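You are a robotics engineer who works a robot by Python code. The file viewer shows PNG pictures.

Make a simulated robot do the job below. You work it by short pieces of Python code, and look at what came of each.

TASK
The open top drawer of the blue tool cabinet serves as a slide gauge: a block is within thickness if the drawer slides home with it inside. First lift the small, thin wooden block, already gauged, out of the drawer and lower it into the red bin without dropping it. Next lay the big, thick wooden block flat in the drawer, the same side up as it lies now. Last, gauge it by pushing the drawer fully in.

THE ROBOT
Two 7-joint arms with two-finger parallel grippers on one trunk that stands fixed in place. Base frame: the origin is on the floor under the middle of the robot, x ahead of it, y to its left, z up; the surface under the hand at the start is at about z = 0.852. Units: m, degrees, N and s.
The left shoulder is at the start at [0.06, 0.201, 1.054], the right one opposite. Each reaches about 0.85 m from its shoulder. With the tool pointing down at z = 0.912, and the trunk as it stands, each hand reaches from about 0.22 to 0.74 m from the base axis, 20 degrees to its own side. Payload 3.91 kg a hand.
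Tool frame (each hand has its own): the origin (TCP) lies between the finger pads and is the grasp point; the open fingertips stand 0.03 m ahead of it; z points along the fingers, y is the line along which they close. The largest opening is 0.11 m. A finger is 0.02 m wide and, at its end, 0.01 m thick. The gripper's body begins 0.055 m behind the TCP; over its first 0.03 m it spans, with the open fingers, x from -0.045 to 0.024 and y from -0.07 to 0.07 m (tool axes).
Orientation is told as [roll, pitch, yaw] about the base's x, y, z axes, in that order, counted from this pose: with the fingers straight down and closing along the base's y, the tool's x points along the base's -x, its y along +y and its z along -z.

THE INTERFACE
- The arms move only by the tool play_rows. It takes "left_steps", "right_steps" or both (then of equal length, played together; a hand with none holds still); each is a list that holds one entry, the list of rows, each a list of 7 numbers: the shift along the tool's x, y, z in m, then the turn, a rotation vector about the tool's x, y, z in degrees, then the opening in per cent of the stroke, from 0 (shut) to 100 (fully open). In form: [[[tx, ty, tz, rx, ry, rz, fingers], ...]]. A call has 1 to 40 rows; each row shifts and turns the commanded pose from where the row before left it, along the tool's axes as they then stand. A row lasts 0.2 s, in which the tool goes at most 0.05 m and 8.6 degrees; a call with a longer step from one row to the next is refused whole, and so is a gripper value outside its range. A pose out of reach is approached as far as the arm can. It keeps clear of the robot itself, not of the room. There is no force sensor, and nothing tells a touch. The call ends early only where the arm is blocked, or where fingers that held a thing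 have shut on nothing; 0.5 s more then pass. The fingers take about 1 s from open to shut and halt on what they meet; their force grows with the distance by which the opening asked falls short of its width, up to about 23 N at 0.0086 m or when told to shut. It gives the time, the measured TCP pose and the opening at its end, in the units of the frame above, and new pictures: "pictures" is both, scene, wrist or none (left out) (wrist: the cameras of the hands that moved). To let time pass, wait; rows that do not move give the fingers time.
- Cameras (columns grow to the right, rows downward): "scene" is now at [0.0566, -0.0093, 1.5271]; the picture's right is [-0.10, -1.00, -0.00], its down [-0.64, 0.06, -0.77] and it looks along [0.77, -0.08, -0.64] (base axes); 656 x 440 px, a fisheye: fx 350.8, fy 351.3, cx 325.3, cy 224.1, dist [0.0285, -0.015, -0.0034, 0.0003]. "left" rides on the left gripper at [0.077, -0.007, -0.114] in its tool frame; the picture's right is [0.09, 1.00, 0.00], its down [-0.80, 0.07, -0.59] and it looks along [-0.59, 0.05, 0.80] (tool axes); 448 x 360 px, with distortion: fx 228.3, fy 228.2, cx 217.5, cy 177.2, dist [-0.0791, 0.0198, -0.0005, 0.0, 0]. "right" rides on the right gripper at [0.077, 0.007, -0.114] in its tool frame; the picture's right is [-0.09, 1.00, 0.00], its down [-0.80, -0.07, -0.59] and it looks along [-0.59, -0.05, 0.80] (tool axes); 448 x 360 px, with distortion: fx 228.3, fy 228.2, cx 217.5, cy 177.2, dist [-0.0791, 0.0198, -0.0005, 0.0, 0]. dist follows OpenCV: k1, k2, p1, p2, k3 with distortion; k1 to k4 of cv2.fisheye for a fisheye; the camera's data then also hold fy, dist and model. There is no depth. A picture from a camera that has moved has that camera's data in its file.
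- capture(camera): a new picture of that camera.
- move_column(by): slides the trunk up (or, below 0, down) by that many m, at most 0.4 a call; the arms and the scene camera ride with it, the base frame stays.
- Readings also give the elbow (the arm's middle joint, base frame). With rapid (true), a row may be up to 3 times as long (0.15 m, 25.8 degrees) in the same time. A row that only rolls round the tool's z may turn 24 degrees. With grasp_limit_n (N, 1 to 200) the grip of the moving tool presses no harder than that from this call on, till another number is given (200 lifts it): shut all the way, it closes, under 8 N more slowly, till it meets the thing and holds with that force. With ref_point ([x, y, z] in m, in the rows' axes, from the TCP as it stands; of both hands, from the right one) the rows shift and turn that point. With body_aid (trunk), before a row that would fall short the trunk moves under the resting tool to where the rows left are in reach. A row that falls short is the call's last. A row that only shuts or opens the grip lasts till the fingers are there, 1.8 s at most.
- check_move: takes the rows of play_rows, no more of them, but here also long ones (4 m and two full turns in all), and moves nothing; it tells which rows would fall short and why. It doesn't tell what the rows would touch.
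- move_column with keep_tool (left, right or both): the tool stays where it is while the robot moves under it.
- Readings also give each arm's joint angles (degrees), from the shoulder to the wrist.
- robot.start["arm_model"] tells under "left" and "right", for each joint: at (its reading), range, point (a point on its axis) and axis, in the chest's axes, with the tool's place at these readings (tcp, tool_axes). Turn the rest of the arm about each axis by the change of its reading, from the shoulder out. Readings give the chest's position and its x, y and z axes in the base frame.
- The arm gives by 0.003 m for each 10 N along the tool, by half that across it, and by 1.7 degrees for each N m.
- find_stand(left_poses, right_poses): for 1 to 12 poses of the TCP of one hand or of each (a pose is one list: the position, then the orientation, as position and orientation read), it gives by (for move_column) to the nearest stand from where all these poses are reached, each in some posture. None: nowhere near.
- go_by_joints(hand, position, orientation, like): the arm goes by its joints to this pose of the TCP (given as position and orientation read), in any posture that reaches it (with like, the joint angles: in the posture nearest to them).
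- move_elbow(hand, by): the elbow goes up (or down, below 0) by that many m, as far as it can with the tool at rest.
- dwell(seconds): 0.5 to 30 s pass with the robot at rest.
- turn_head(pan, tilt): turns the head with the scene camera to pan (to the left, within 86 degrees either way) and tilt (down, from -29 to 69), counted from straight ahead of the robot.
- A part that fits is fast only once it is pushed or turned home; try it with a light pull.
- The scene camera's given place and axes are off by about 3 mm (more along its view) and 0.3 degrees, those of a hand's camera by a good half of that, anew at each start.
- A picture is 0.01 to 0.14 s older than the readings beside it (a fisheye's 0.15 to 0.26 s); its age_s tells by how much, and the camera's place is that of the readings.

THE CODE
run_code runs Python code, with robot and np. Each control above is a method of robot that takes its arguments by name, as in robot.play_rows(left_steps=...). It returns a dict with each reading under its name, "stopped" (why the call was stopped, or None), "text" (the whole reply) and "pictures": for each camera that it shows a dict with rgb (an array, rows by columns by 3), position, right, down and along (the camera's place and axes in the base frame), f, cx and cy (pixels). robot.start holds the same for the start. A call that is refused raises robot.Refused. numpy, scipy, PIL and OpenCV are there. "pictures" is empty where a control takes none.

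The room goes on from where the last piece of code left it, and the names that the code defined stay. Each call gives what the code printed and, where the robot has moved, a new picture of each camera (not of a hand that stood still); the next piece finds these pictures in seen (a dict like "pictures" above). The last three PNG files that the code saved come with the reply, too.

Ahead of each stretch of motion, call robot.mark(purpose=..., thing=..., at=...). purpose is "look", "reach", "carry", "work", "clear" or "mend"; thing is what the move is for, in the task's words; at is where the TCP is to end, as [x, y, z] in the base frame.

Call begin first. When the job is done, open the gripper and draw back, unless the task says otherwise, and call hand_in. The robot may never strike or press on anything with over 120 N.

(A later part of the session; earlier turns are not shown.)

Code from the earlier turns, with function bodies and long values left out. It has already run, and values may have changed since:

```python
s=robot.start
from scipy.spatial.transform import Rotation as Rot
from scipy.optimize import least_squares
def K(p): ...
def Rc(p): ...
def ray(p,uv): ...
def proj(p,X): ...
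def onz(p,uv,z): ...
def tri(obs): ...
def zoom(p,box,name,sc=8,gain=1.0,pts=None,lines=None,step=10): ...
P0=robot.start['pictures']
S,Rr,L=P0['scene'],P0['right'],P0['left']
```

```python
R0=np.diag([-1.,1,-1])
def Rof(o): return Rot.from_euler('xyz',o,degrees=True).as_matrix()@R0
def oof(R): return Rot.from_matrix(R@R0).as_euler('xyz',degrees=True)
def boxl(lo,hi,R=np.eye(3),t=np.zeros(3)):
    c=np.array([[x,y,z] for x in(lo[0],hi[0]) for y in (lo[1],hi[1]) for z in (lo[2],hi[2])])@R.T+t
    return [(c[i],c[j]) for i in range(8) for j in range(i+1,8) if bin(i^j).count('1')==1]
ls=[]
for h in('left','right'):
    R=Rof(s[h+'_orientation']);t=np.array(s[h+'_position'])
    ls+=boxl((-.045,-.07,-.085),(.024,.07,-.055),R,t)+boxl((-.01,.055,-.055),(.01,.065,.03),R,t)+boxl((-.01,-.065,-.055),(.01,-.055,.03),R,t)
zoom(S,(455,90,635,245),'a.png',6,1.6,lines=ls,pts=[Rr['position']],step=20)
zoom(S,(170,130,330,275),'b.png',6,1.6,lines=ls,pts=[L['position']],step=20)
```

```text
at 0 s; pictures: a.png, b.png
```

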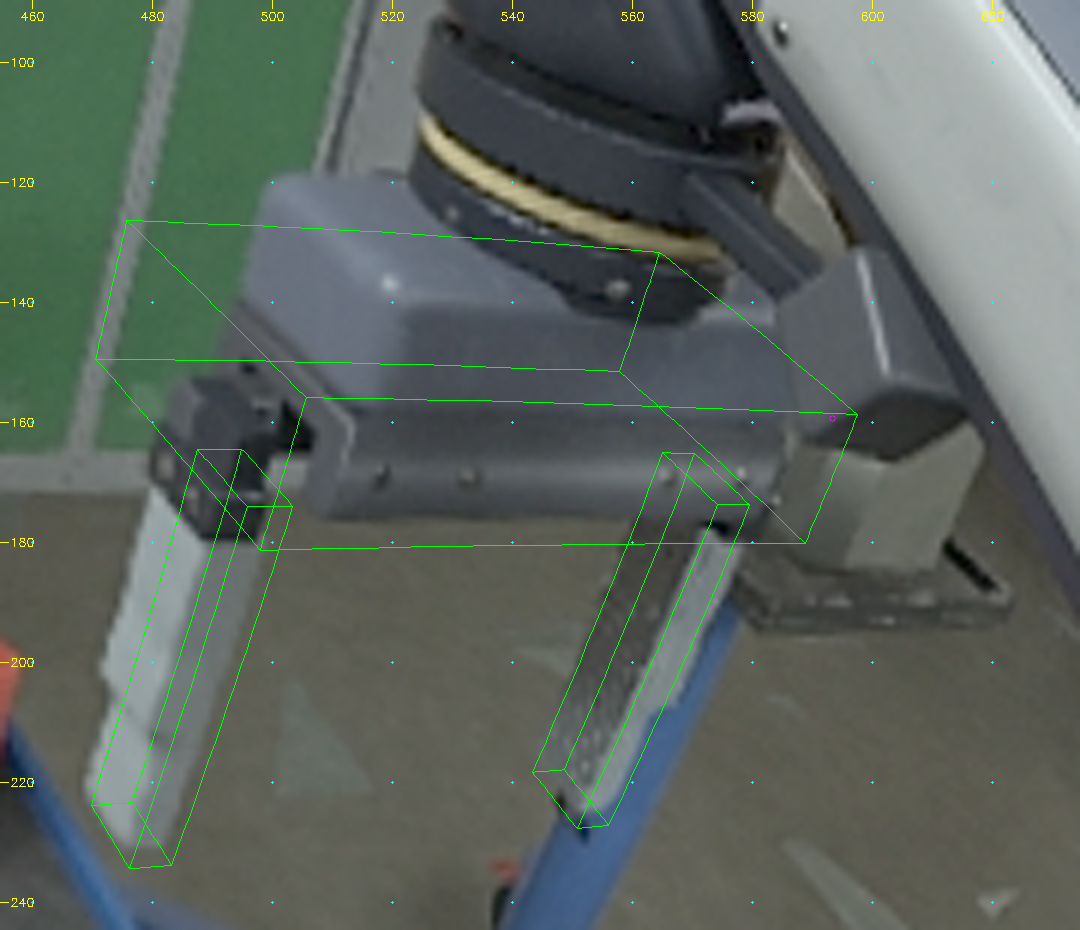

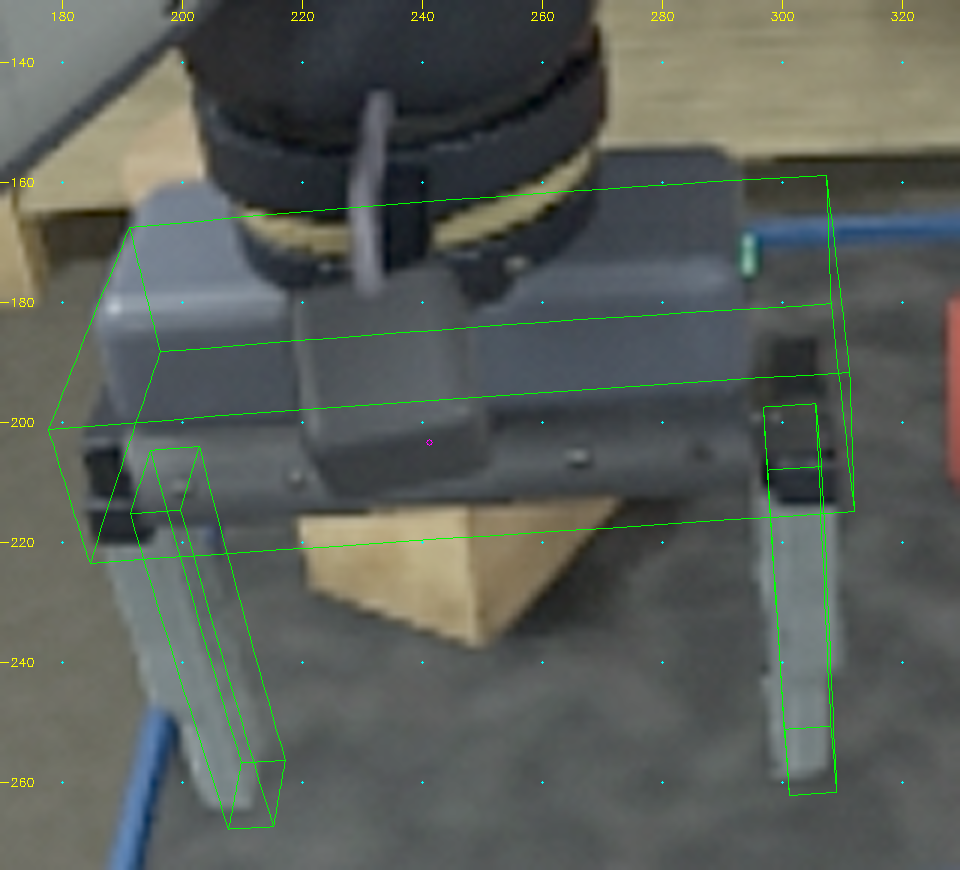

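```python
from scipy.spatial.transform import Slerp
st=dict(robot.start)
def upd(r):
    for k,v in r.items():
        if k!='pictures': st[k]=v
def pose(h): return np.array(st[h+'_position'],float),Rof(st[h+'_orientation'])
grip={'left':100.,'right':100.}
def dense(p0,R0_,wps,blend=0.03):
    # polyline with rounded corners; wps: (pos,R)
    P=[np.array(p0,float)]+[np.array(w[0],float) for w in wps]
    Rs=Rot.from_matrix([R0_]+[w[1] for w in wps]); sl=Slerp(np.arange(len(P)),Rs)
    n=len(P)-1; Ls=[max(np.linalg.norm(P[i+1]-P[i]),1e-6) for i in range(n)]
    bl=[blend]*(n+1) if np.isscalar(blend) else [0]+list(blend)+[0]
    Q=[np.r_[P[i],i] for i in range(n+1)]; out=[]; cur=Q[0]
    for i in range(1,n):
        a=Q[i]+(Q[i-1]-Q[i])*min(.5,bl[i]/Ls[i-1]); b=Q[i]+(Q[i+1]-Q[i])*min(.5,bl[i]/Ls[i])
        out+=list(np.linspace(cur,a,40,endpoint=False))
        out+=[(1-t)**2*a+2*t*(1-t)*Q[i]+t*t*b for t in np.linspace(0,1,40,endpoint=False)]; cur=b
    out+=list(np.linspace(cur,Q[-1],41)); out=np.array(out)
    return out,sl
def plan(h,wps,blend=0.03,v=0.04,w=7.0,acc=0.012,n=None,vend=None,dend=0.03,vstart=None,dstart=0.03,start=None):
    p0,Ra=start or pose(h)
    D,sl=dense(p0,Ra,wps,blend); Rs=sl(np.clip(D[:,3],0,len(wps)))
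    dl=np.linalg.norm(np.diff(D[:,:3],axis=0),axis=1); da=np.degrees((Rs[:-1].inv()*Rs[1:]).magnitude())
    ds=np.maximum(dl,da*v/w)+1e-9; sc=np.r_[0,np.cumsum(ds)]
    g=np.linspace(0,sc[-1],2001); gm=(g[1:]+g[:-1])/2
    vel=np.minimum(v,np.minimum(np.sqrt(2*acc*gm),np.sqrt(2*acc*(sc[-1]-gm))))
    if vend: vel=np.minimum(vel,np.sqrt(vend**2+2*acc*np.maximum(0,sc[-1]-gm-dend)))
    if vstart: vel=np.minimum(vel,np.sqrt(vstart**2+2*acc*np.maximum(0,gm-dstart)))
    T=np.r_[0,np.cumsum(np.diff(g)/vel)]
    N=max(int(np.ceil(T[-1])),n or 1)
    si=np.interp(np.linspace(0,T[-1],N+1),T,g)
    q=np.array([np.interp(si,sc,D[:,k]) for k in range(4)]).T
    return [(a[:3],sl(np.clip(a[3],0,len(wps))).as_matrix()) for a in q]
def rows(path,g0,g1=None):
    g1=g0 if g1 is None else g1; N=len(path)-1; out=[]
    for i in range(N):
        (p,R),(q,Q)=path[i],path[i+1]
        out.append([float(x) for x in (*(R.T@(q-p)),*Rot.from_matrix(R.T@Q).as_rotvec(degrees=True),g0+(g1-g0)*min(1,(i+1)/min(N,5)))])
    return out
def show(r):
    upd(r); print(r['text']); print('stopped',r['stopped'])
# thin block
yaw1=-35.8; d1=np.array([np.cos(np.radians(yaw1)),np.sin(np.radians(yaw1)),0]); e1=np.array([.4642,-.1565,0])
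Rg=Rof([0,-22,yaw1]); G1=e1+d1*.025+[0,0,.893]
pre1=G1-Rg[:,2]*.075
Rl=Rof([0,-35,-31]); preL=np.array([.62,.235,1.17])
pr=plan('right',[(G1-Rg[:,2]*.16,Rg),(pre1,Rg)],blend=.06)
pl=plan('left',[(preL,Rl)],n=len(pr)-1)
print(len(pr),len(pl),G1,pre1)
print(robot.check_move(right_steps=[rows(pr,100,70)],left_steps=[rows(pl,100)])['text'])
def hand_lines(t,R,op=.11):
    return boxl((-.045,-.06,-.11),(.024,.06,-.055),R,t)+boxl((-.01,op/2,-.055),(.01,op/2+.01,.03),R,t)+boxl((-.01,-op/2-.01,-.055),(.01,-op/2,.03),R,t)+boxl((-.04,-.04,-.25),(.04,.04,-.11),R,t)
zoom(S,(0,0,656,440),'a.png',2,1.2,lines=hand_lines(preL,Rl)+hand_lines(pre1,Rg,.077),step=50)
print(robot.find_stand(left_poses=[[.79,.118,1.01,0,-40,-31],[.41,0.0,.91,0,-40,-45]],right_poses=[[*G1,0,-22,yaw1],[.725,-.21,1.0,0,-22,-55],[.725,-.21,1.12,0,-22,-55]])['text'])
```

```text
15 15 [ 0.4844766  -0.17112394  0.893     ] [ 0.46168936 -0.15468927  0.96253879]
every row is in reach
by: None
at 0 s; pictures: scene, a.png
```

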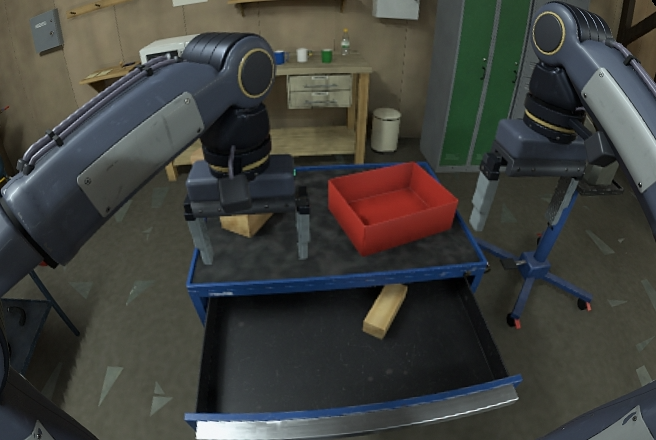

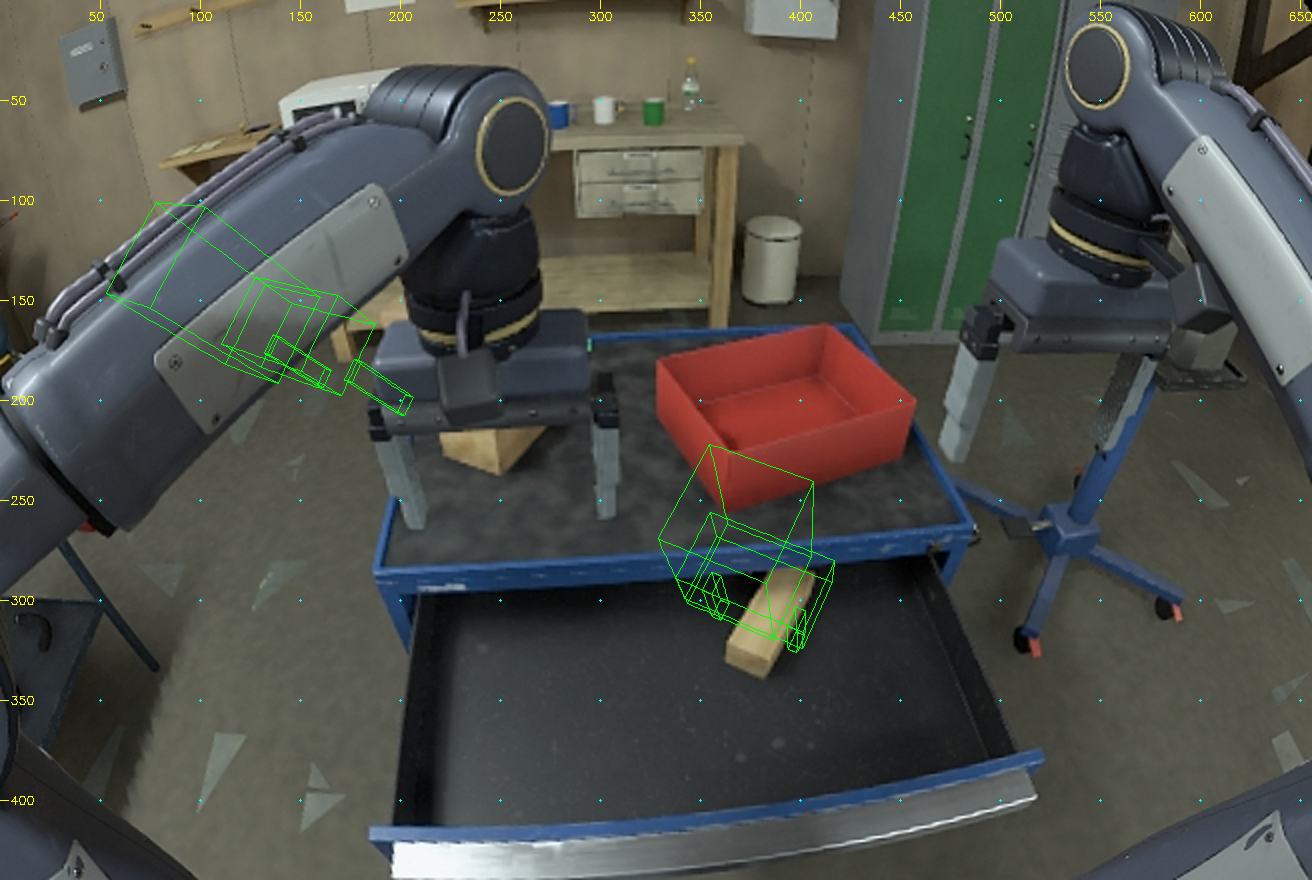

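```python
def fs(h,p):
    r=robot.find_stand(**{h+'_poses':[[float(x) for x in p]]}); return r.get('by')
for p in [[.79,.118,1.01,0,-40,-31],[.79,.118,1.01,0,-45,-31],[.77,.13,1.01,0,-35,-31],[.77,.13,1.01,0,-40,-31],[.41,0.0,.91,0,-40,-45],[.41,0.0,.91,0,-40,-31]]: print('L',p,fs('left',p))
print(fs('right',[*G1,0,-22,yaw1]))
for th in (20,25,30):
  for yaw in (-36,-55,-70):
    for xy in [(.725,-.21),(.71,-.21),(.70,-.23)]:
        print(th,yaw,xy,[fs('right',[*xy,z,0,-th,yaw]) for z in (1.0,1.11)])
```

```text
L [0.79, 0.118, 1.01, 0, -40, -31] None
L [0.79, 0.118, 1.01, 0, -45, -31] 0.0
L [0.77, 0.13, 1.01, 0, -35, -31] None
L [0.77, 0.13, 1.01, 0, -40, -31] 0.0
L [0.41, 0.0, 0.91, 0, -40, -45] 0.0
L [0.41, 0.0, 0.91, 0, -40, -31] 0.0
0.0
20 -36 (0.725, -0.21) [None, None]
20 -36 (0.71, -0.21) [0.0, None]
20 -36 (0.7, -0.23) [0.0, None]
20 -55 (0.725, -0.21) [None, None]
20 -55 (0.71, -0.21) [None, None]
20 -55 (0.7, -0.23) [0.0, None]
20 -70 (0.725, -0.21) [None, None]
20 -70 (0.71, -0.21) [None, None]
20 -70 (0.7, -0.23) [None, None]
25 -36 (0.725, -0.21) [0.0, None]
25 -36 (0.71, -0.21) [0.0, None]
25 -36 (0.7, -0.23) [0.0, None]
25 -55 (0.725, -0.21) [None, None]
25 -55 (0.71, -0.21) [None, None]
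25 -55 (0.7, -0.23) [0.0, None]
25 -70 (0.725, -0.21) [None, None]
25 -70 (0.71, -0.21) [None, None]
25 -70 (0.7, -0.23) [None, None]
30 -36 (0.725, -0.21) [0.0, None]
30 -36 (0.71, -0.21) [0.0, 0.0]
30 -36 (0.7, -0.23) [0.0, 0.0]
30 -55 (0.725, -0.21) [None, None]
30 -55 (0.71, -0.21) [0.0, None]
30 -55 (0.7, -0.23) [0.0, None]
30 -70 (0.725, -0.21) [None, None]
30 -70 (0.71, -0.21) [None, None]
30 -70 (0.7, -0.23) [None, None]
at 0 s; pictures: scene
```

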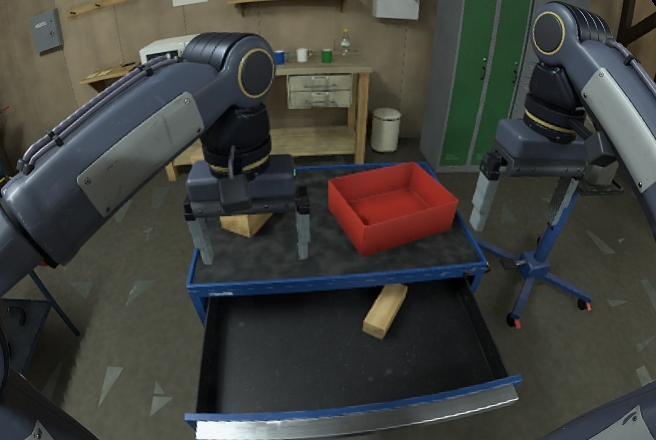

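```python
AM=robot.start['arm_model']
def fk(h,q):
    m=AM[h];R=np.eye(3);t=np.zeros(3);pts=[]
    for a,p,ax,qq in zip(m['at'],m['point'],m['axis'],q):
        p=np.array(p);ax=np.array(ax)/np.linalg.norm(ax);pts.append(R@p+t)
        Q=Rot.from_rotvec(ax*np.radians(qq-a)).as_matrix(); t=t+R@(p-Q@p);R=R@Q
    return R@np.array(m['tcp'])+t,R@np.array(m['tool_axes']).T,np.array(pts)
for e in (2,10,20,25,30,35,40):
    q=list(AM['right']['at']);q[3]=e;_,_,pts=fk('right',q);print(e,np.linalg.norm(pts[5]-pts[1]).round(4))
def one(h,p,o,g=100):
    return rows([pose(h),(np.array(p,float),Rof(o))],g)
for x in (.70,.71,.72,.73,.74,.75):
    p=np.array([x,-.21,1.11]);o=[0,-25,-45];w=p-Rof(o)[:,2]*.205
    print(x,np.linalg.norm(w-[.06,-.201,1.054]).round(3),robot.check_move(right_steps=[one('right',p,o)])['text'])
# bundle adjustment with camera mount errors
def adj(p,e):
    q=dict(p);R=Rc(p);q['position']=np.array(p['position'])+R@e[:3];R2=R@Rot.from_rotvec(e[3:]).as_matrix()
    q['right'],q['down'],q['along']=R2.T;return q
def binpts(b):
    cx,cy,a,Lb,Wb,z0,z1=b;u=np.array([np.cos(a),np.sin(a),0]);v=np.array([-np.sin(a),np.cos(a),0])
    f=lambda i,j,z:np.array([cx,cy,z])+u*i*Lb/2+v*j*Wb/2
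    return f
def res(x):
    cs={'S':adj(S,x[:6]),'R':adj(Rr,x[6:12]),'L':adj(L,x[12:18])}
    r=list(x[:6]/np.r_[[.003]*3,[.005]*3])+list(x[6:18]/np.tile(np.r_[[.0017]*3,[.003]*3],2))
    b=x[18:25];f=binpts(b);k=x[25:32];g=binpts(k);xf,zt,yr,yl,xd,zd,ydr,ydl=x[32:40]
    O=[('S',f(-1,-1,b[6]),(364.3,226.3)),('S',f(1,-1,b[6]),(457.7,199.7)),('S',f(1,1,b[6]),(413,161)),('S',f(-1,1,b[6]),(327.5,179.5)),
       ('S',f(-1,-1,b[5]),(362.5,256.5)),('S',f(1,-1,b[5]),(450.3,228.5)),('S',f(-1,1,b[5]),(327.5,208.5)),
       ('R',f(-1,-1,b[5]),(281.5,175)),('R',f(-1,-1,b[6]),(291.5,200.3)),('R',f(1,-1,b[5]),(185,204.3)),('L',f(1,-1,b[5]),(23.5,193.5)),
       ('S',g(-1,-1,k[6]),(384,329.7)),('R',g(-1,-1,k[6]),(267,103.7)),('L',g(-1,-1,k[6]),(104.8,94.7)),
       ('S',g(-1,1,k[6]),(363,320.7)),('R',g(-1,1,k[6]),(284,114)),('L',g(-1,1,k[6]),(126.3,109.3)),
       ('S',g(-1,-1,k[5]),(381.7,339.5)),('R',g(-1,-1,k[5]),(264.5,98.7)),('L',g(-1,-1,k[5]),(112.5,89)),
       ('S',g(-1,1,k[5]),(362,330.7)),('R',g(-1,1,k[5]),(280.5,108.7)),('L',g(-1,1,k[5]),(132.5,103.3)),
       ('S',g(1,-1,k[6]),(407.7,285.3)),('R',g(1,-1,k[5]),(233,142.5)),
       ('S',[xf,yr,zt],(486.5,263.5)),('R',[xf,yr,zt],(157.3,163.8)),('S',[xf,yl,zt],(186,286.8)),
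       ('S',[xd,ydr,zd],(519.7,373.5)),('R',[xd,ydr,zd],(140,28.7)),('S',[xd,ydl,zd],(184,413)),('L',[xd,ydl,zd],(332,11.7))]
    for c,X,uv in O: r+=list((proj(cs[c],X)[0]-uv)/.4)
    r.append((k[5]-.852)/.002)
    return np.array(r)
x0=np.r_[np.zeros(18),.75,-.247,np.radians(-73.5),.26,.2,.955,1.047, .52,-.198,np.radians(-36),.14,.05,.853,.893, .545,.965,-.44,.246,.275,.932,-.416,.217]
sol=least_squares(res,x0);X=sol.x;np.set_printoptions(suppress=True,precision=4,linewidth=150)
print(np.sqrt(np.mean(sol.fun**2)));print(X[:18].reshape(3,6));print('bin',X[18:25],np.degrees(X[20]));print('thin',X[25:32],np.degrees(X[27]));print(X[32:])
print(np.sqrt(np.diag(np.linalg.inv(sol.jac.T@sol.jac)))[18:])
```

```text
2 0.6499
10 0.6475
20 0.6401
25 0.6346
30 0.6279
35 0.62
40 0.6109
0.7 0.629 every row is in reach
0.71 0.639 every row is in reach
0.72 0.648 every row is in reach
0.73 0.657 every row is in reach
0.74 0.666 right hand would fall short: row 1 (row 1: joint 4 at its end (1 is at the shoulder); short by 0.02 m and 2.0 degrees; the last pose is in reach with the trunk moved by 0.05 m; with body_aid the robot looks for a place from which the rows are in reach)
0.75 0.676 right hand would fall short: row 1 (row 1: joint 4 at its end (1 is at the shoulder); short by 0.036 m and 4.0 degrees; no clear posture reaches the last pose from here; it does with the tool turned by [19.0, -19.0, 13.0] degrees about the base axes; with body_aid the robot looks for a place from which the rows are in reach)
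0.6402477095799967
[[ 0.002   0.0028  0.0005 -0.0013  0.0032  0.    ]
 [-0.0002  0.0008  0.0012 -0.0008 -0.0001  0.0004]
 [ 0.0009  0.0001 -0.0014 -0.0013 -0.0033 -0.0001]]
bin [ 0.7368 -0.2465 -1.2763  0.2595  0.1978  0.9606  1.0519] -73.12790992598534
thin [ 0.5216 -0.1998 -0.6232  0.1415  0.0497  0.8521  0.8921] -35.70916014726864
[ 0.5434  0.9649 -0.4423  0.2398  0.2751  0.9258 -0.4198  0.2176]
[0.0031 0.0017 0.003  0.0015 0.0016 0.0023 0.002  0.002  0.0017 0.0054 0.0011 0.0005 0.0018 0.0019 0.0036 0.0043 0.003  0.0029 0.0015 0.0028 0.0022
 0.0022]
at 0 s; pictures: scene
```

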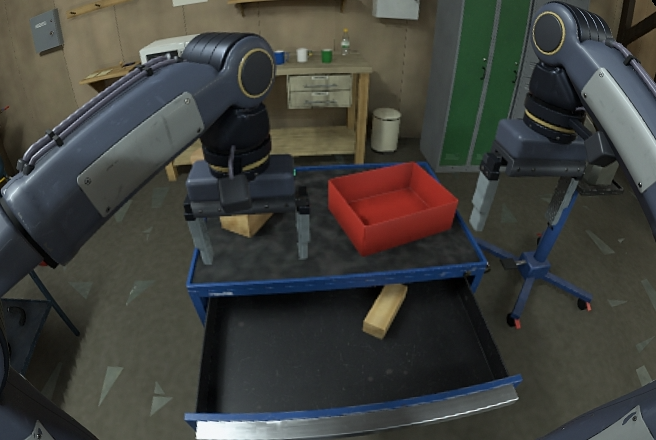

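```python
E={'scene':X[:6].copy(),'right':X[6:12].copy(),'left':X[12:18].copy()}
BIN=X[18:25].copy();THIN=X[25:32].copy()
def boxpts(lo,hi,n=9):
    return np.vstack([np.linspace(a,b,n) for a,b in boxl(lo,hi)])
def handpts(op,h='right'):
    sg=1 if h=='right' else -1
    Rcam=np.array([[-.09*sg,1,0],[-.8,-.07*sg,-.59],[-.59,-.05*sg,.8]]).T
    return {'body':boxpts((-.045,-.06,-.11),(.024,.06,-.055),15),
      'fing':np.vstack([boxpts((-.01,op/2,-.06),(.01,op/2+.014,.03)),boxpts((-.01,-op/2-.014,-.06),(.01,-op/2,.03))]),
      'cam':boxpts((-.014,-.014,-.028),(.014,.014,.002))@Rcam.T+[.077,.007*sg,-.114]}
def sdbox(P,lo,hi):
    c=(np.array(lo)+hi)/2;h=(np.array(hi)-lo)/2;q=np.abs(P-c)-h
    return np.linalg.norm(np.maximum(q,0),axis=1)+np.minimum(q.max(1),0)
def dbin(P,b=None):
    cx,cy,a,Lb,Wb,z0,z1=BIN if b is None else b;Q=(P-[cx,cy,0])@Rot.from_euler('z',a).as_matrix();l,w,t=Lb/2,Wb/2,.004
    return min(sdbox(Q,lo,hi).min() for lo,hi in [((-l,-w,z0),(l,-w+t,z1)),((-l,w-t,z0),(l,w,z1)),((-l,-w,z0),(-l+t,w,z1)),((l-t,-w,z0),(l,w,z1))])
def dcab(P): return sdbox(P,(.543,-.442,.928),(1.02,.242,.967)).min()
yaw1=-35.7; d1=np.array([np.cos(np.radians(yaw1)),np.sin(np.radians(yaw1)),0]); e1=np.r_[THIN[:2],0]-d1*THIN[3]/2
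for th,s_,zt in [(20,.022,.895),(22,.025,.895),(25,.028,.893),(25,.032,.895),(30,.035,.893)]:
    Rg=Rof([0,-th,yaw1]);G=e1+d1*s_+[0,0,zt];H=handpts(.075)
    c={k:round(dcab(v@Rg.T+G),4) for k,v in H.items()}
    blk=boxpts((-s_,-.025,.852-zt),(.1415-s_,.025,.892-zt))
    best=[]
    for yaw in (-36,-45,-55,-65,-73):
        R=Rof([0,-th,yaw]);Rz=Rot.from_euler('z',yaw,degrees=True).as_matrix();bb=[]
        for x in np.arange(.69,.745,.005):
            for y in np.arange(-.26,-.19,.005):
                p=np.array([x,y,.961+zt-.852]);w=np.linalg.norm(p-R[:,2]*.205-[.06,-.201,1.054])
                cs=[dbin(H['body']@R.T+p),dbin(H['fing']@R.T+p),dbin(blk@Rz.T+p),dbin(H['cam']@R.T+p)]
                if w<.635: bb.append((round(min(cs[:3]),4),round(cs[3],4),yaw,round(x,3),round(y,3),round(w,3)))
        if bb: best.append(max(bb))
    print(th,s_,zt,c);print(np.array(best))
```

```text
20 0.022 0.895 {'body': np.float64(0.0069), 'fing': np.float64(0.031), 'cam': np.float64(0.1327)}
[[  0.0115   0.0217 -36.       0.725   -0.24     0.625 ]
 [  0.0186   0.0205 -45.       0.725   -0.215    0.633 ]
 [  0.0157   0.0335 -55.       0.715   -0.205    0.633 ]
 [  0.0126   0.0446 -65.       0.705   -0.2      0.635 ]
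 [  0.0083   0.0473 -73.       0.695   -0.2      0.634 ]]
22 0.025 0.895 {'body': np.float64(0.0064), 'fing': np.float64(0.0294), 'cam': np.float64(0.1324)}
[[  0.012    0.0183 -36.       0.73    -0.25     0.624 ]
 [  0.0187   0.0159 -45.       0.73    -0.23     0.632 ]
 [  0.0183   0.0318 -55.       0.72    -0.205    0.634 ]
 [  0.013    0.0486 -65.       0.705   -0.195    0.633 ]
 [  0.0112   0.0555 -73.       0.695   -0.19     0.634 ]]
25 0.028 0.893 {'body': np.float64(0.0069), 'fing': np.float64(0.0286), 'cam': np.float64(0.1328)}
[[  0.0115   0.0076 -36.       0.725   -0.225    0.61  ]
 [  0.0183   0.0083 -45.       0.735   -0.24     0.629 ]
 [  0.0201   0.0208 -55.       0.725   -0.215    0.632 ]
 [  0.0149   0.0382 -65.       0.71    -0.205    0.632 ]
 [  0.0131   0.0454 -73.       0.7     -0.2      0.635 ]]
25 0.032 0.895 {'body': np.float64(0.0036), 'fing': np.float64(0.025), 'cam': np.float64(0.1298)}
[[  0.013    0.0143 -36.       0.735   -0.255    0.62  ]
 [  0.0198   0.01   -45.       0.73    -0.22     0.625 ]
 [  0.0205   0.0259 -55.       0.725   -0.21     0.633 ]
 [  0.0152   0.0433 -65.       0.71    -0.2      0.633 ]
 [  0.0116   0.0421 -73.       0.7     -0.205    0.634 ]]
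30 0.035 0.893 {'body': np.float64(0.0061), 'fing': np.float64(0.0251), 'cam': np.float64(0.1324)}
[[  0.0115   0.0041 -36.       0.74    -0.26     0.61  ]
 [  0.0183   0.0004 -45.       0.74    -0.245    0.621 ]
 [  0.0245   0.0091 -55.       0.735   -0.225    0.632 ]
 [  0.0206   0.0273 -65.       0.72    -0.215    0.634 ]
 [  0.0164   0.0407 -73.       0.705   -0.205    0.635 ]]
at 0 s; pictures: none, as the robot has not moved
```

```python
th1=27;s1=.027
Rg=Rof([0,-th1,yaw1]);G1=e1+d1*s1+[0,0,.894]
print({k:round(dcab(v@Rg.T+G1),4) for k,v in handpts(.075).items()})
pre1=G1-Rg[:,2]*.065
pr=plan('right',[(G1-Rg[:,2]*.15,Rg),(pre1,Rg)],blend=.06)
pl=plan('left',[(preL,Rl)])
rr=rows(pr,100,70);rl=rows(pl,100);rl+=[[0,0,0,0,0,0,100]]*(len(rr)-len(rl))
print(robot.check_move(right_steps=[rr],left_steps=[rl])['text'])
robot.mark(purpose='reach',thing='small, thin wooden block',at=G1.round(4).tolist())
r=robot.play_rows(right_steps=[rr],left_steps=[rl]);show(r);print(pre1)
```

```text
{'body': np.float64(0.0097), 'fing': np.float64(0.0299), 'cam': np.float64(0.1358)}
every row is in reach
t: 4.0
left_position: [0.6202, 0.234, 1.1709]
left_orientation: [0.1, -35.0, -31.3]
left_grip_width: 0.11
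left_joint angles: [-3.0, 25.3, -2.7, 65.5, 0.7, 59.7, -35.9]
left_elbow: [0.2056, 0.298, 1.3423]
right_position: [0.4593, -0.1571, 0.9533]
right_orientation: [-0.2, -26.9, -35.5]
right_grip_width: 0.077
right_joint angles: [-11.6, 29.0, 10.9, 115.7, -68.4, 50.4, 105.4]
right_elbow: [0.2238, -0.2741, 1.3438]
left joints allow a turn about the tool's z of: [150.0, -230.0]
right joints allow a turn about the tool's z of: [70.0, -280.0]
trunk travel left (down, up): [-0.498, 0.092]
chest position: [0.002, 0.0002, 1.0539]
chest axes: [[1.0, 0.0, -0.002], [0.0, 1.0, -0.0003], [0.002, 0.0003, 1.0]]
head pan, tilt: [-5.7, 39.6]
stopped None
[ 0.4621 -0.157   0.9519]
at 4 s; pictures: scene, right, left
```

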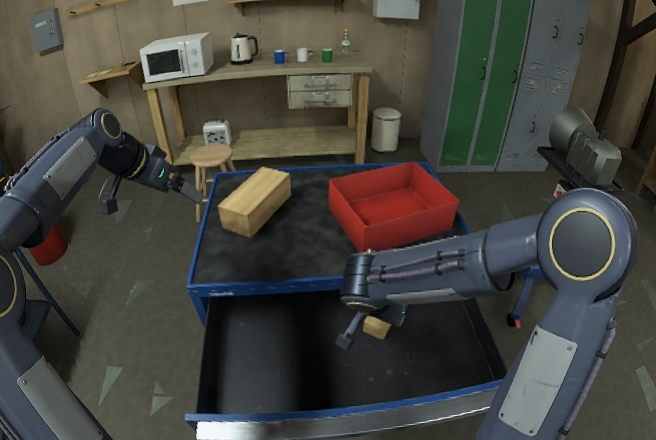

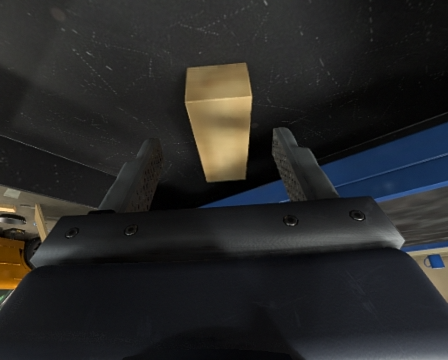

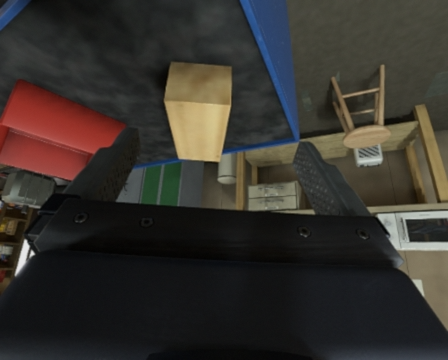

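```python
P1=dict(seen)
def A(P,c): return adj(P[c],E[c])
def blines(b):
    cx,cy,a,Lb,Wb,z0,z1=b
    return boxl((-Lb/2,-Wb/2,z0),(Lb/2,Wb/2,z1),Rot.from_euler('z',a).as_matrix(),np.array([cx,cy,0]))
def bcorn(b): return np.array([p for l in blines(b) for p in l])
for c in P1: print(c,P1[c]['position'],P1[c]['along'])
zoom(A(P1,'right'),(160,50,290,200),'a.png',7,1.3,pts=bcorn(THIN))
zoom(A(P1,'scene'),(205,155,305,250),'b.png',10,1.2)
zoom(A(P1,'left'),(150,50,250,175),'c.png',8,1.2)
```

```text
scene [ 0.0578 -0.008   1.5271] [ 0.7653 -0.0764 -0.6391]
right [ 0.3648 -0.0824  1.0202] [ 0.6939 -0.5624 -0.4497]
left [0.5047 0.2957 1.2209] [ 0.8369 -0.4452 -0.3186]
at 4 s; pictures: a.png, b.png, c.png
```

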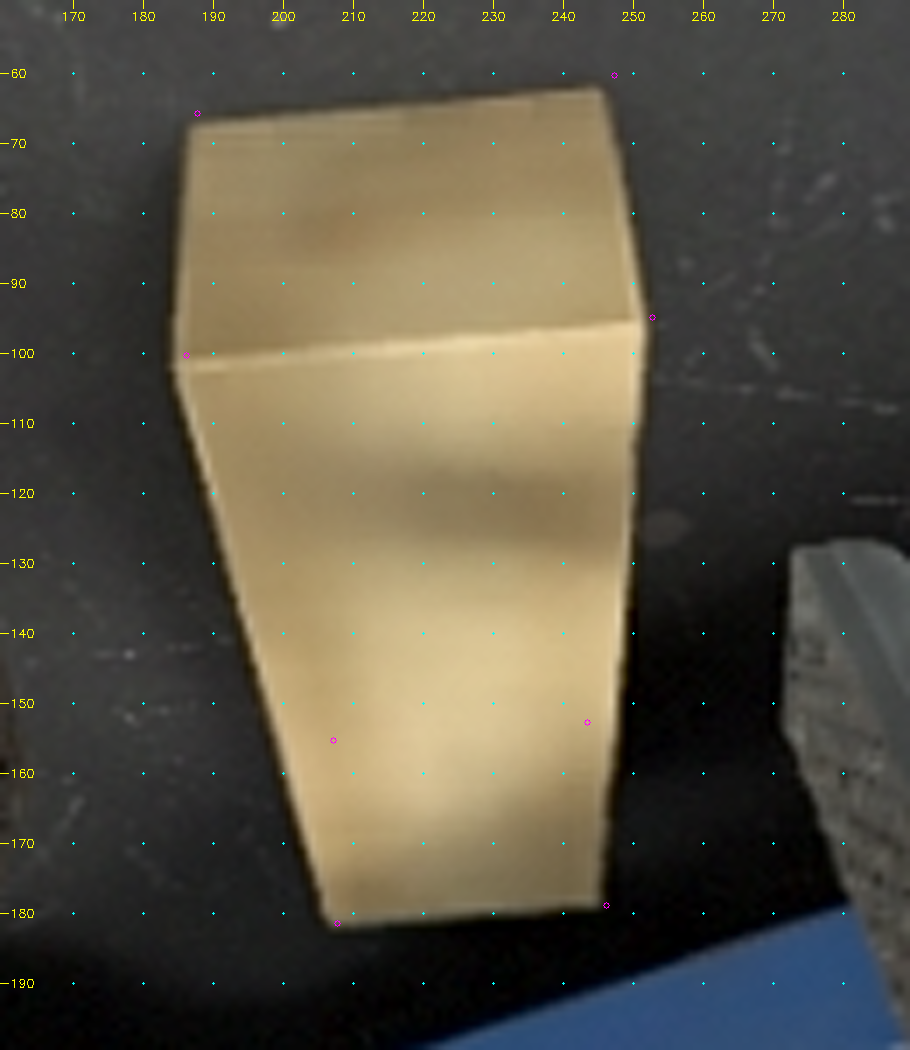

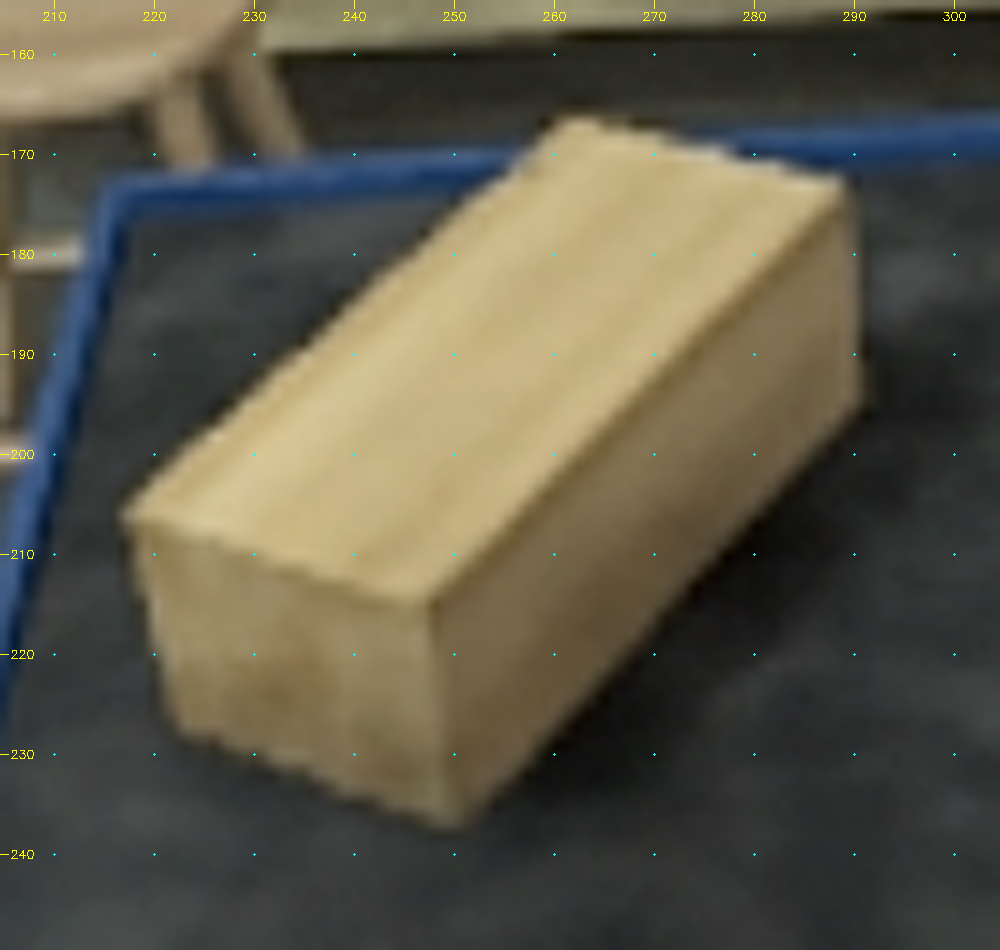

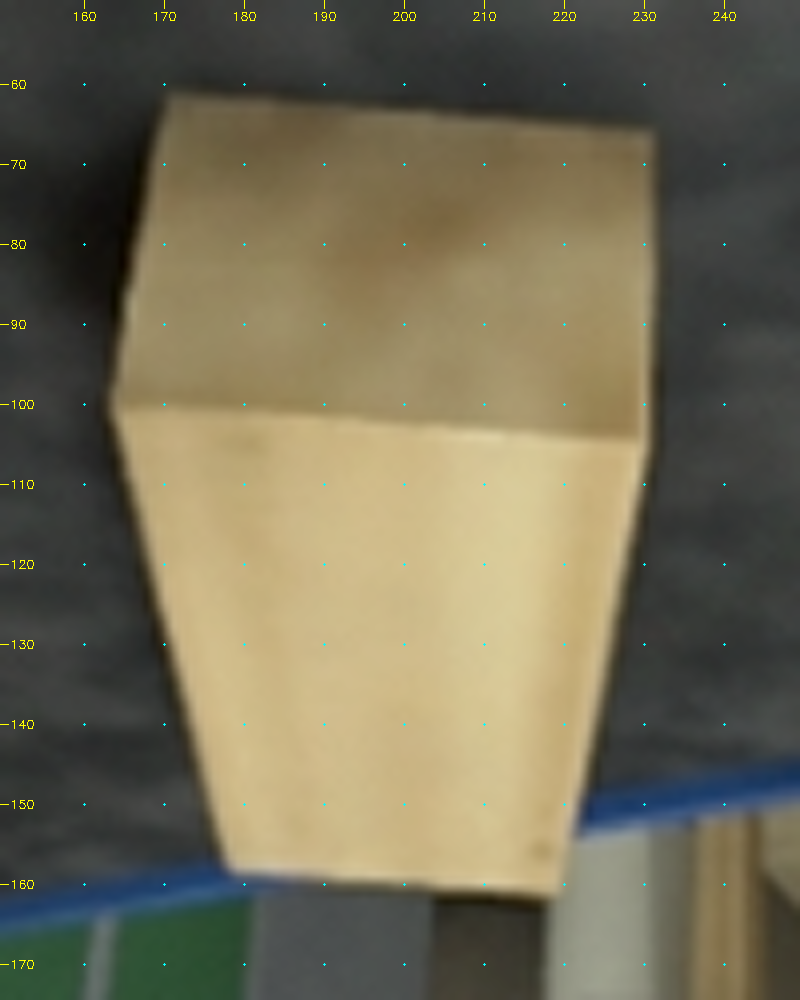

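```python
zoom(A(P1,'right'),(190,100,448,260),'a.png',5,2.0,step=20)
zoom(A(P1,'left'),(0,65,135,190),'b.png',8,1.3,pts=bcorn(BIN))
zoom(A(P1,'left'),(0,0,330,180),'c.png',4,1.5,step=20)
```

```text
at 4 s; pictures: a.png, b.png, c.png
```

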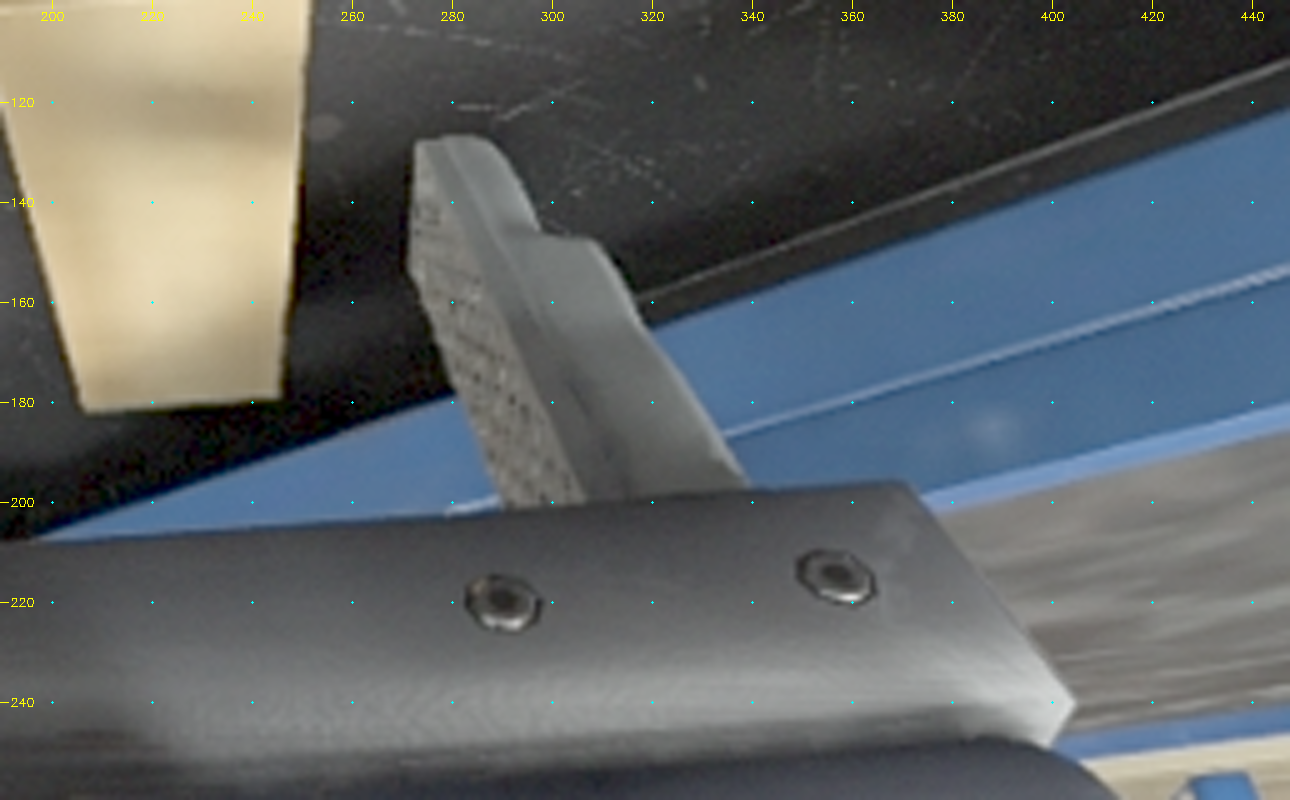

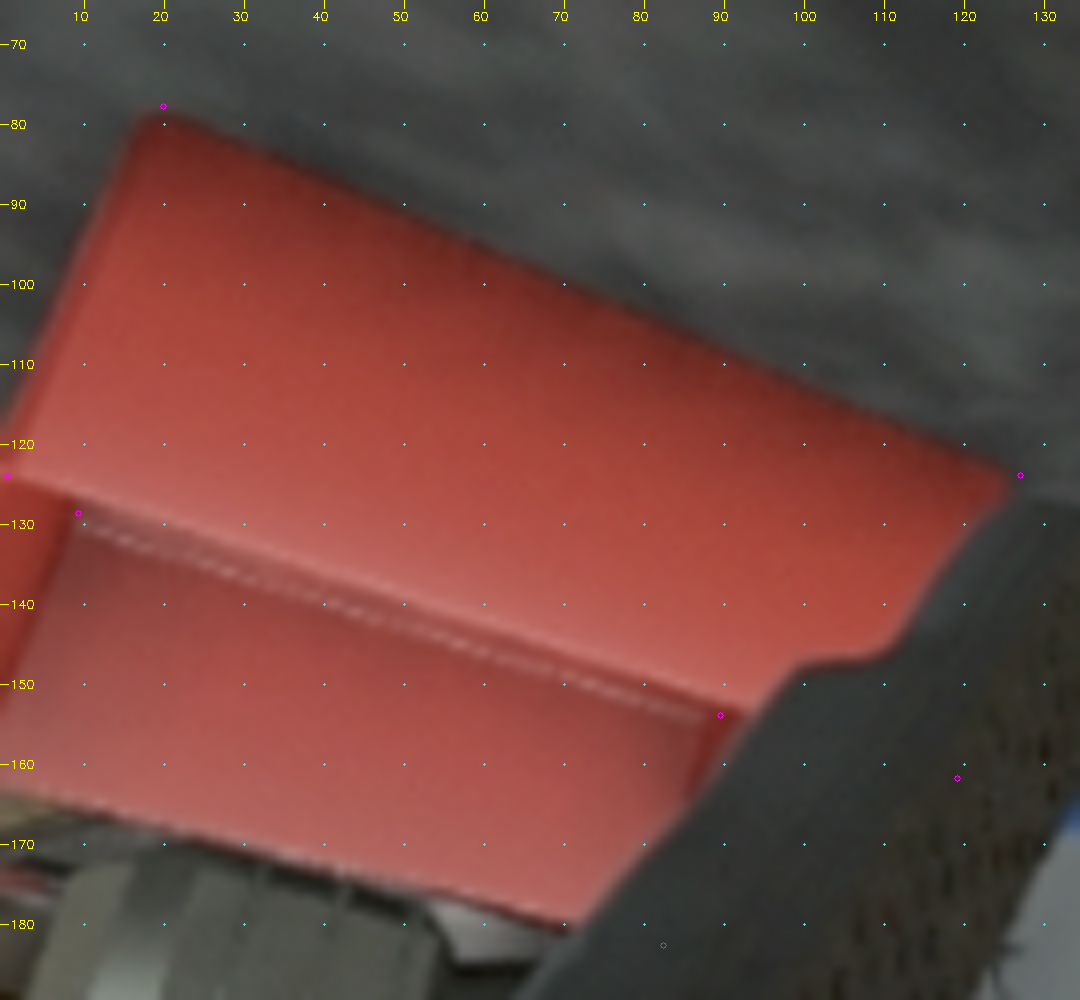

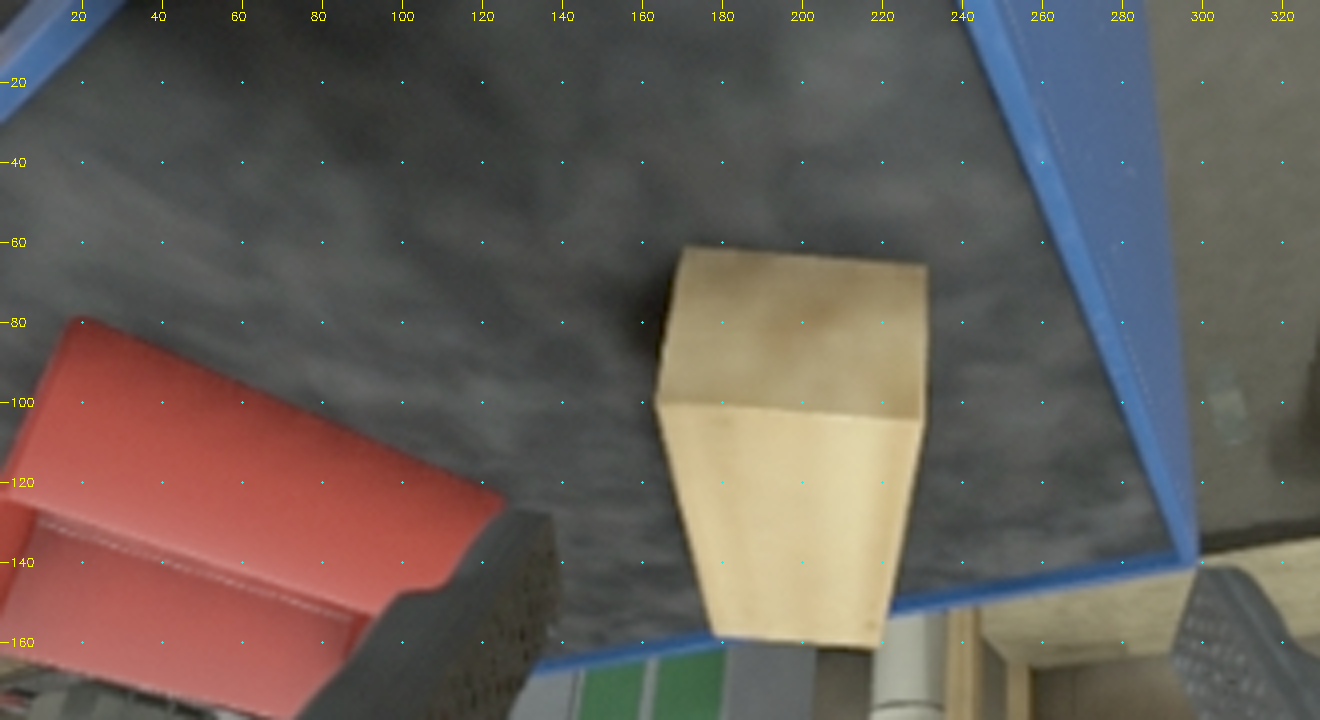

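```python
PR={'scene':np.r_[[.003]*3,[.005]*3],'right':np.r_[[.0017]*3,[.003]*3],'left':np.r_[[.0017]*3,[.003]*3]}
par={'scene':E['scene'],'right':E['right'],'left':E['left'],'bin':BIN,'thin':THIN,'thick':np.array([.83,.09,-.54,.22,.09,.958,1.03]),
     'cab':np.array([.543,.965,-.442,.24,1.015,.93]),'dr':np.array([.275,.926,-.42,.218]),'bf':np.array([.962])}
B=lambda n,i,j,k:(lambda m:binpts(m[n])(i,j,m[n][5+k]))
OBS=[(P0,'scene',B('bin',-1,-1,1),(364.3,226.3)),(P0,'scene',B('bin',1,-1,1),(457.7,199.7)),(P0,'scene',B('bin',1,1,1),(413,161)),(P0,'scene',B('bin',-1,1,1),(327.5,179.5)),
 (P0,'scene',B('bin',-1,-1,0),(362.5,256.5)),(P0,'scene',B('bin',1,-1,0),(450.3,228.5)),(P0,'scene',B('bin',-1,1,0),(327.5,208.5)),
 (P0,'right',B('bin',-1,-1,0),(281.5,175)),(P0,'right',B('bin',-1,-1,1),(291.5,200.3)),(P0,'right',B('bin',1,-1,0),(185,204.3)),(P0,'left',B('bin',1,-1,0),(23.5,193.5)),
 (P1,'left',B('bin',-1,-1,0),(17.7,77)),(P1,'left',B('bin',-1,1,0),(126.3,123.3)),(P1,'left',B('bin',-1,-1,1),(-1,122.5))]
for ijk,uvs in [((-1,-1,1),[(384,329.7),(267,103.7),(104.8,94.7),(184,102)]),((-1,1,1),[(363,320.7),(284,114),(126.3,109.3),(252,95.7)]),
                ((-1,-1,0),[(381.7,339.5),(264.5,98.7),(112.5,89),(186.3,67.3)]),((-1,1,0),[(362,330.7),(280.5,108.7),(132.5,103.3),(245.8,61.8)]),
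                ((1,-1,1),[(407.7,285.3),None,None,(206,182.2)]),((1,1,1),[None,None,None,(245.5,179.3)]),((1,-1,0),[None,(233,142.5),None,None])]:
    for (P,c),uv in zip([(P0,'scene'),(P0,'right'),(P0,'left'),(P1,'right')],uvs):
        if uv: OBS.append((P,c,B('thin',*ijk),uv))
for ijk,uvs in [((-1,-1,1),[(247.5,215.3),(163,100.3)]),((-1,1,1),[(216.5,206),(230.7,104.7)]),((-1,-1,0),[(250,238),(170.3,61)]),((-1,1,0),[(221.7,227.7),(231.5,65.7)]),
                ((1,-1,1),[(289.7,172.7),(177.7,158.7)]),((1,1,1),[(261.5,165.7),(219.5,161.6)]),((1,-1,0),[(291,195),None])]:
    for (P,c),uv in zip([(P1,'scene'),(P1,'left')],uvs):
        if uv: OBS.append((P,c,B('thick',*ijk),uv))
OBS+=[(P0,'right',B('thick',-1,1,1),(411.3,223)),
 (P0,'scene',lambda m:m['cab'][[0,2,1]],(486.5,263.5)),(P0,'right',lambda m:m['cab'][[0,2,1]],(157.3,163.8)),(P0,'scene',lambda m:m['cab'][[0,3,1]],(186,286.8)),
 (P1,'scene',lambda m:m['cab'][[4,3,1]],(214.8,172)),(P1,'left',lambda m:m['cab'][[4,3,1]],(298.5,141.3)),(P0,'scene',lambda m:m['cab'][[4,2,1]],(426.3,161.3)),
 (P0,'scene',lambda m:m['dr'][[0,2,1]],(519.7,373.5)),(P0,'right',lambda m:m['dr'][[0,2,1]],(140,28.7)),(P0,'scene',lambda m:m['dr'][[0,3,1]],(184,413)),(P0,'left',lambda m:m['dr'][[0,3,1]],(332,11.7))]
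def binfloor(i,j):
    def f(m):
        b=m['bin'].copy();b[3:5]-=.006;return binpts(b)(i,j,m['bf'][0])
    return f
OBS+=[(P0,'scene',binfloor(1,1),(409,186.7)),(P1,'left',binfloor(1,1),(87.5,154.5)),(P1,'left',binfloor(1,-1),(8.5,129.7))]
# lines along y given by (x,z)
LIN=[(P1,'right',lambda m:m['cab'][[0,5]],uv) for uv in [(200,206),(240,192),(279,179),(322,164.6),(380,144.5),(440,124)]]
LIN+=[(P1,'right',lambda m:m['cab'][[0,1]],uv) for uv in [(376,198),(440,181.5)]]
LIN+=[(P0,'scene',lambda m:m['cab'][[0,5]],uv) for uv in [(350,288),(430,280.3),(240,295.5),(474.3,275.3),(199,296.8)]]
LIN+=[(P0,'right',lambda m:m['cab'][[0,5]],uv) for uv in [(220,151),(290,145.7),(190,153.2)]]+[(P0,'left',lambda m:m['cab'][[0,5]],uv) for uv in [(70,141),(150,146.5),(250,153.7)]]
EXTRA=[lambda m:(m['thin'][5]-.852)/.002,lambda m:(m['thick'][5]-m['bin'][5])/.0005]
def BA():
    global par
    ks=list(par);ix=np.cumsum([0]+[len(par[k]) for k in ks]);un=lambda x:{k:x[ix[i]:ix[i+1]] for i,k in enumerate(ks)}
    def f(x):
        m=un(x);r=[];cache={}
        def cam(P,c):
            if (id(P),c) not in cache: cache[id(P),c]=adj(P[c],m[c])
            return cache[id(P),c]
        for c in PR: r+=list(m[c]/PR[c])
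        for P,c,g,uv in OBS: r+=list((proj(cam(P,c),g(m))[0]-uv)/.5)
        for P,c,g,uv in LIN:
            o,d=ray(cam(P,c),uv);xz=g(m);n=np.cross([0,1,0],np.array([xz[0],0,xz[1]])-o);r.append(d@n/np.linalg.norm(n)*P[c]['f']/.7)
        r+=[g(m) for g in EXTRA]
        return np.array(r)
    sol=least_squares(f,np.concatenate([par[k] for k in ks]),loss='soft_l1',f_scale=2,x_scale=.01);par=un(sol.x);sd=un(np.sqrt(np.diag(np.linalg.pinv(sol.jac.T@sol.jac))))
    print('rms',np.sqrt(np.mean(sol.fun**2)),'max',np.abs(sol.fun).max())
    for k in ks: print(k,par[k],'+-',sd[k])
    for c in PR: E[c]=par[c]
BA()
```

```text
rms 0.6434255468759413 max 2.1540939408479858
scene [ 0.0014  0.0006  0.0021 -0.0063  0.0022 -0.0005] +- [0.0019 0.0019 0.0016 0.0023 0.0021 0.0012]
right [ 0.0012 -0.0019  0.0012 -0.0026  0.0005  0.0019] +- [0.0011 0.0012 0.0011 0.0017 0.0016 0.0017]
left [ 0.     -0.0003 -0.0012 -0.0004  0.0004  0.0005] +- [0.0013 0.0012 0.0012 0.0021 0.0018 0.0015]
bin [ 0.7346 -0.2442 -1.2757  0.2585  0.1972  0.9602  1.0506] +- [0.0009 0.0012 0.0026 0.0011 0.0009 0.0014 0.0013]
thin [ 0.5198 -0.198  -0.6246  0.1403  0.0498  0.853   0.8921] +- [0.0011 0.0012 0.0034 0.0011 0.0004 0.0014 0.0013]
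thick [ 0.8024  0.0947 -0.536   0.2016  0.0907  0.96    1.0298] +- [0.0012 0.0013 0.0037 0.0014 0.0007 0.0014 0.0013]
cab [ 0.539   0.9689 -0.4381  0.2395  0.9988  0.9328] +- [0.0012 0.0012 0.0015 0.0015 0.0026 0.0013]
dr [ 0.274   0.9278 -0.4168  0.2175] +- [0.0012 0.0027 0.0019 0.0018]
bf [0.965] +- [0.0017]
at 4 s; pictures: none, as the robot has not moved
```

```python
BIN=par['bin'];THIN=par['thin'];THICK=par['thick']
def dcab(P): return sdbox(P,(.539,-.44,.932),(1.0,.24,.969)).min()
yaw1=np.degrees(THIN[2]); d1=np.array([np.cos(THIN[2]),np.sin(THIN[2]),0]); e1=np.r_[THIN[:2],0]-d1*THIN[3]/2
Rg=Rof([0,-th1,yaw1]);G1=e1+d1*s1+[0,0,.894]
print(G1,{k:round(dcab(v@Rg.T+G1),4) for k,v in handpts(.077).items()})
pr=plan('right',[(G1,Rg)],v=.025,acc=.008)
rr=rows(pr,70)+[[0,0,0,0,0,0,70],[0,0,0,0,0,0,0]]
robot.mark(purpose='reach',thing='small, thin wooden block',at=G1.round(4).tolist())
r=robot.play_rows(right_steps=[rr]);show(r)
```

```text
[ 0.4848 -0.1727  0.894 ] {'body': np.float64(0.0068), 'fing': np.float64(0.0278), 'cam': np.float64(0.1328)}
t: 6.7
left_position: [0.6203, 0.2342, 1.1707]
left_orientation: [0.1, -35.0, -31.3]
left_grip_width: 0.11
left_joint angles: [-3.0, 25.3, -2.7, 65.5, 0.7, 59.7, -35.9]
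left_elbow: [0.2056, 0.298, 1.3423]
right_position: [0.4852, -0.1717, 0.895]
right_orientation: [0.1, -27.0, -36.0]
right_grip_width: 0.0495
right_joint angles: [-8.2, 38.1, 7.3, 113.2, -78.5, 44.2, 112.3]
right_elbow: [0.2678, -0.2647, 1.3147]
right joints allow a turn about the tool's z of: [60.0, -280.0]
trunk travel left (down, up): [-0.498, 0.092]
chest position: [0.0021, 0.0003, 1.0541]
chest axes: [[1.0, 0.0001, -0.0021], [-0.0001, 1.0, -0.0004], [0.0021, 0.0004, 1.0]]
head pan, tilt: [-5.7, 39.6]
stopped None
at 7 s; pictures: scene, right
```

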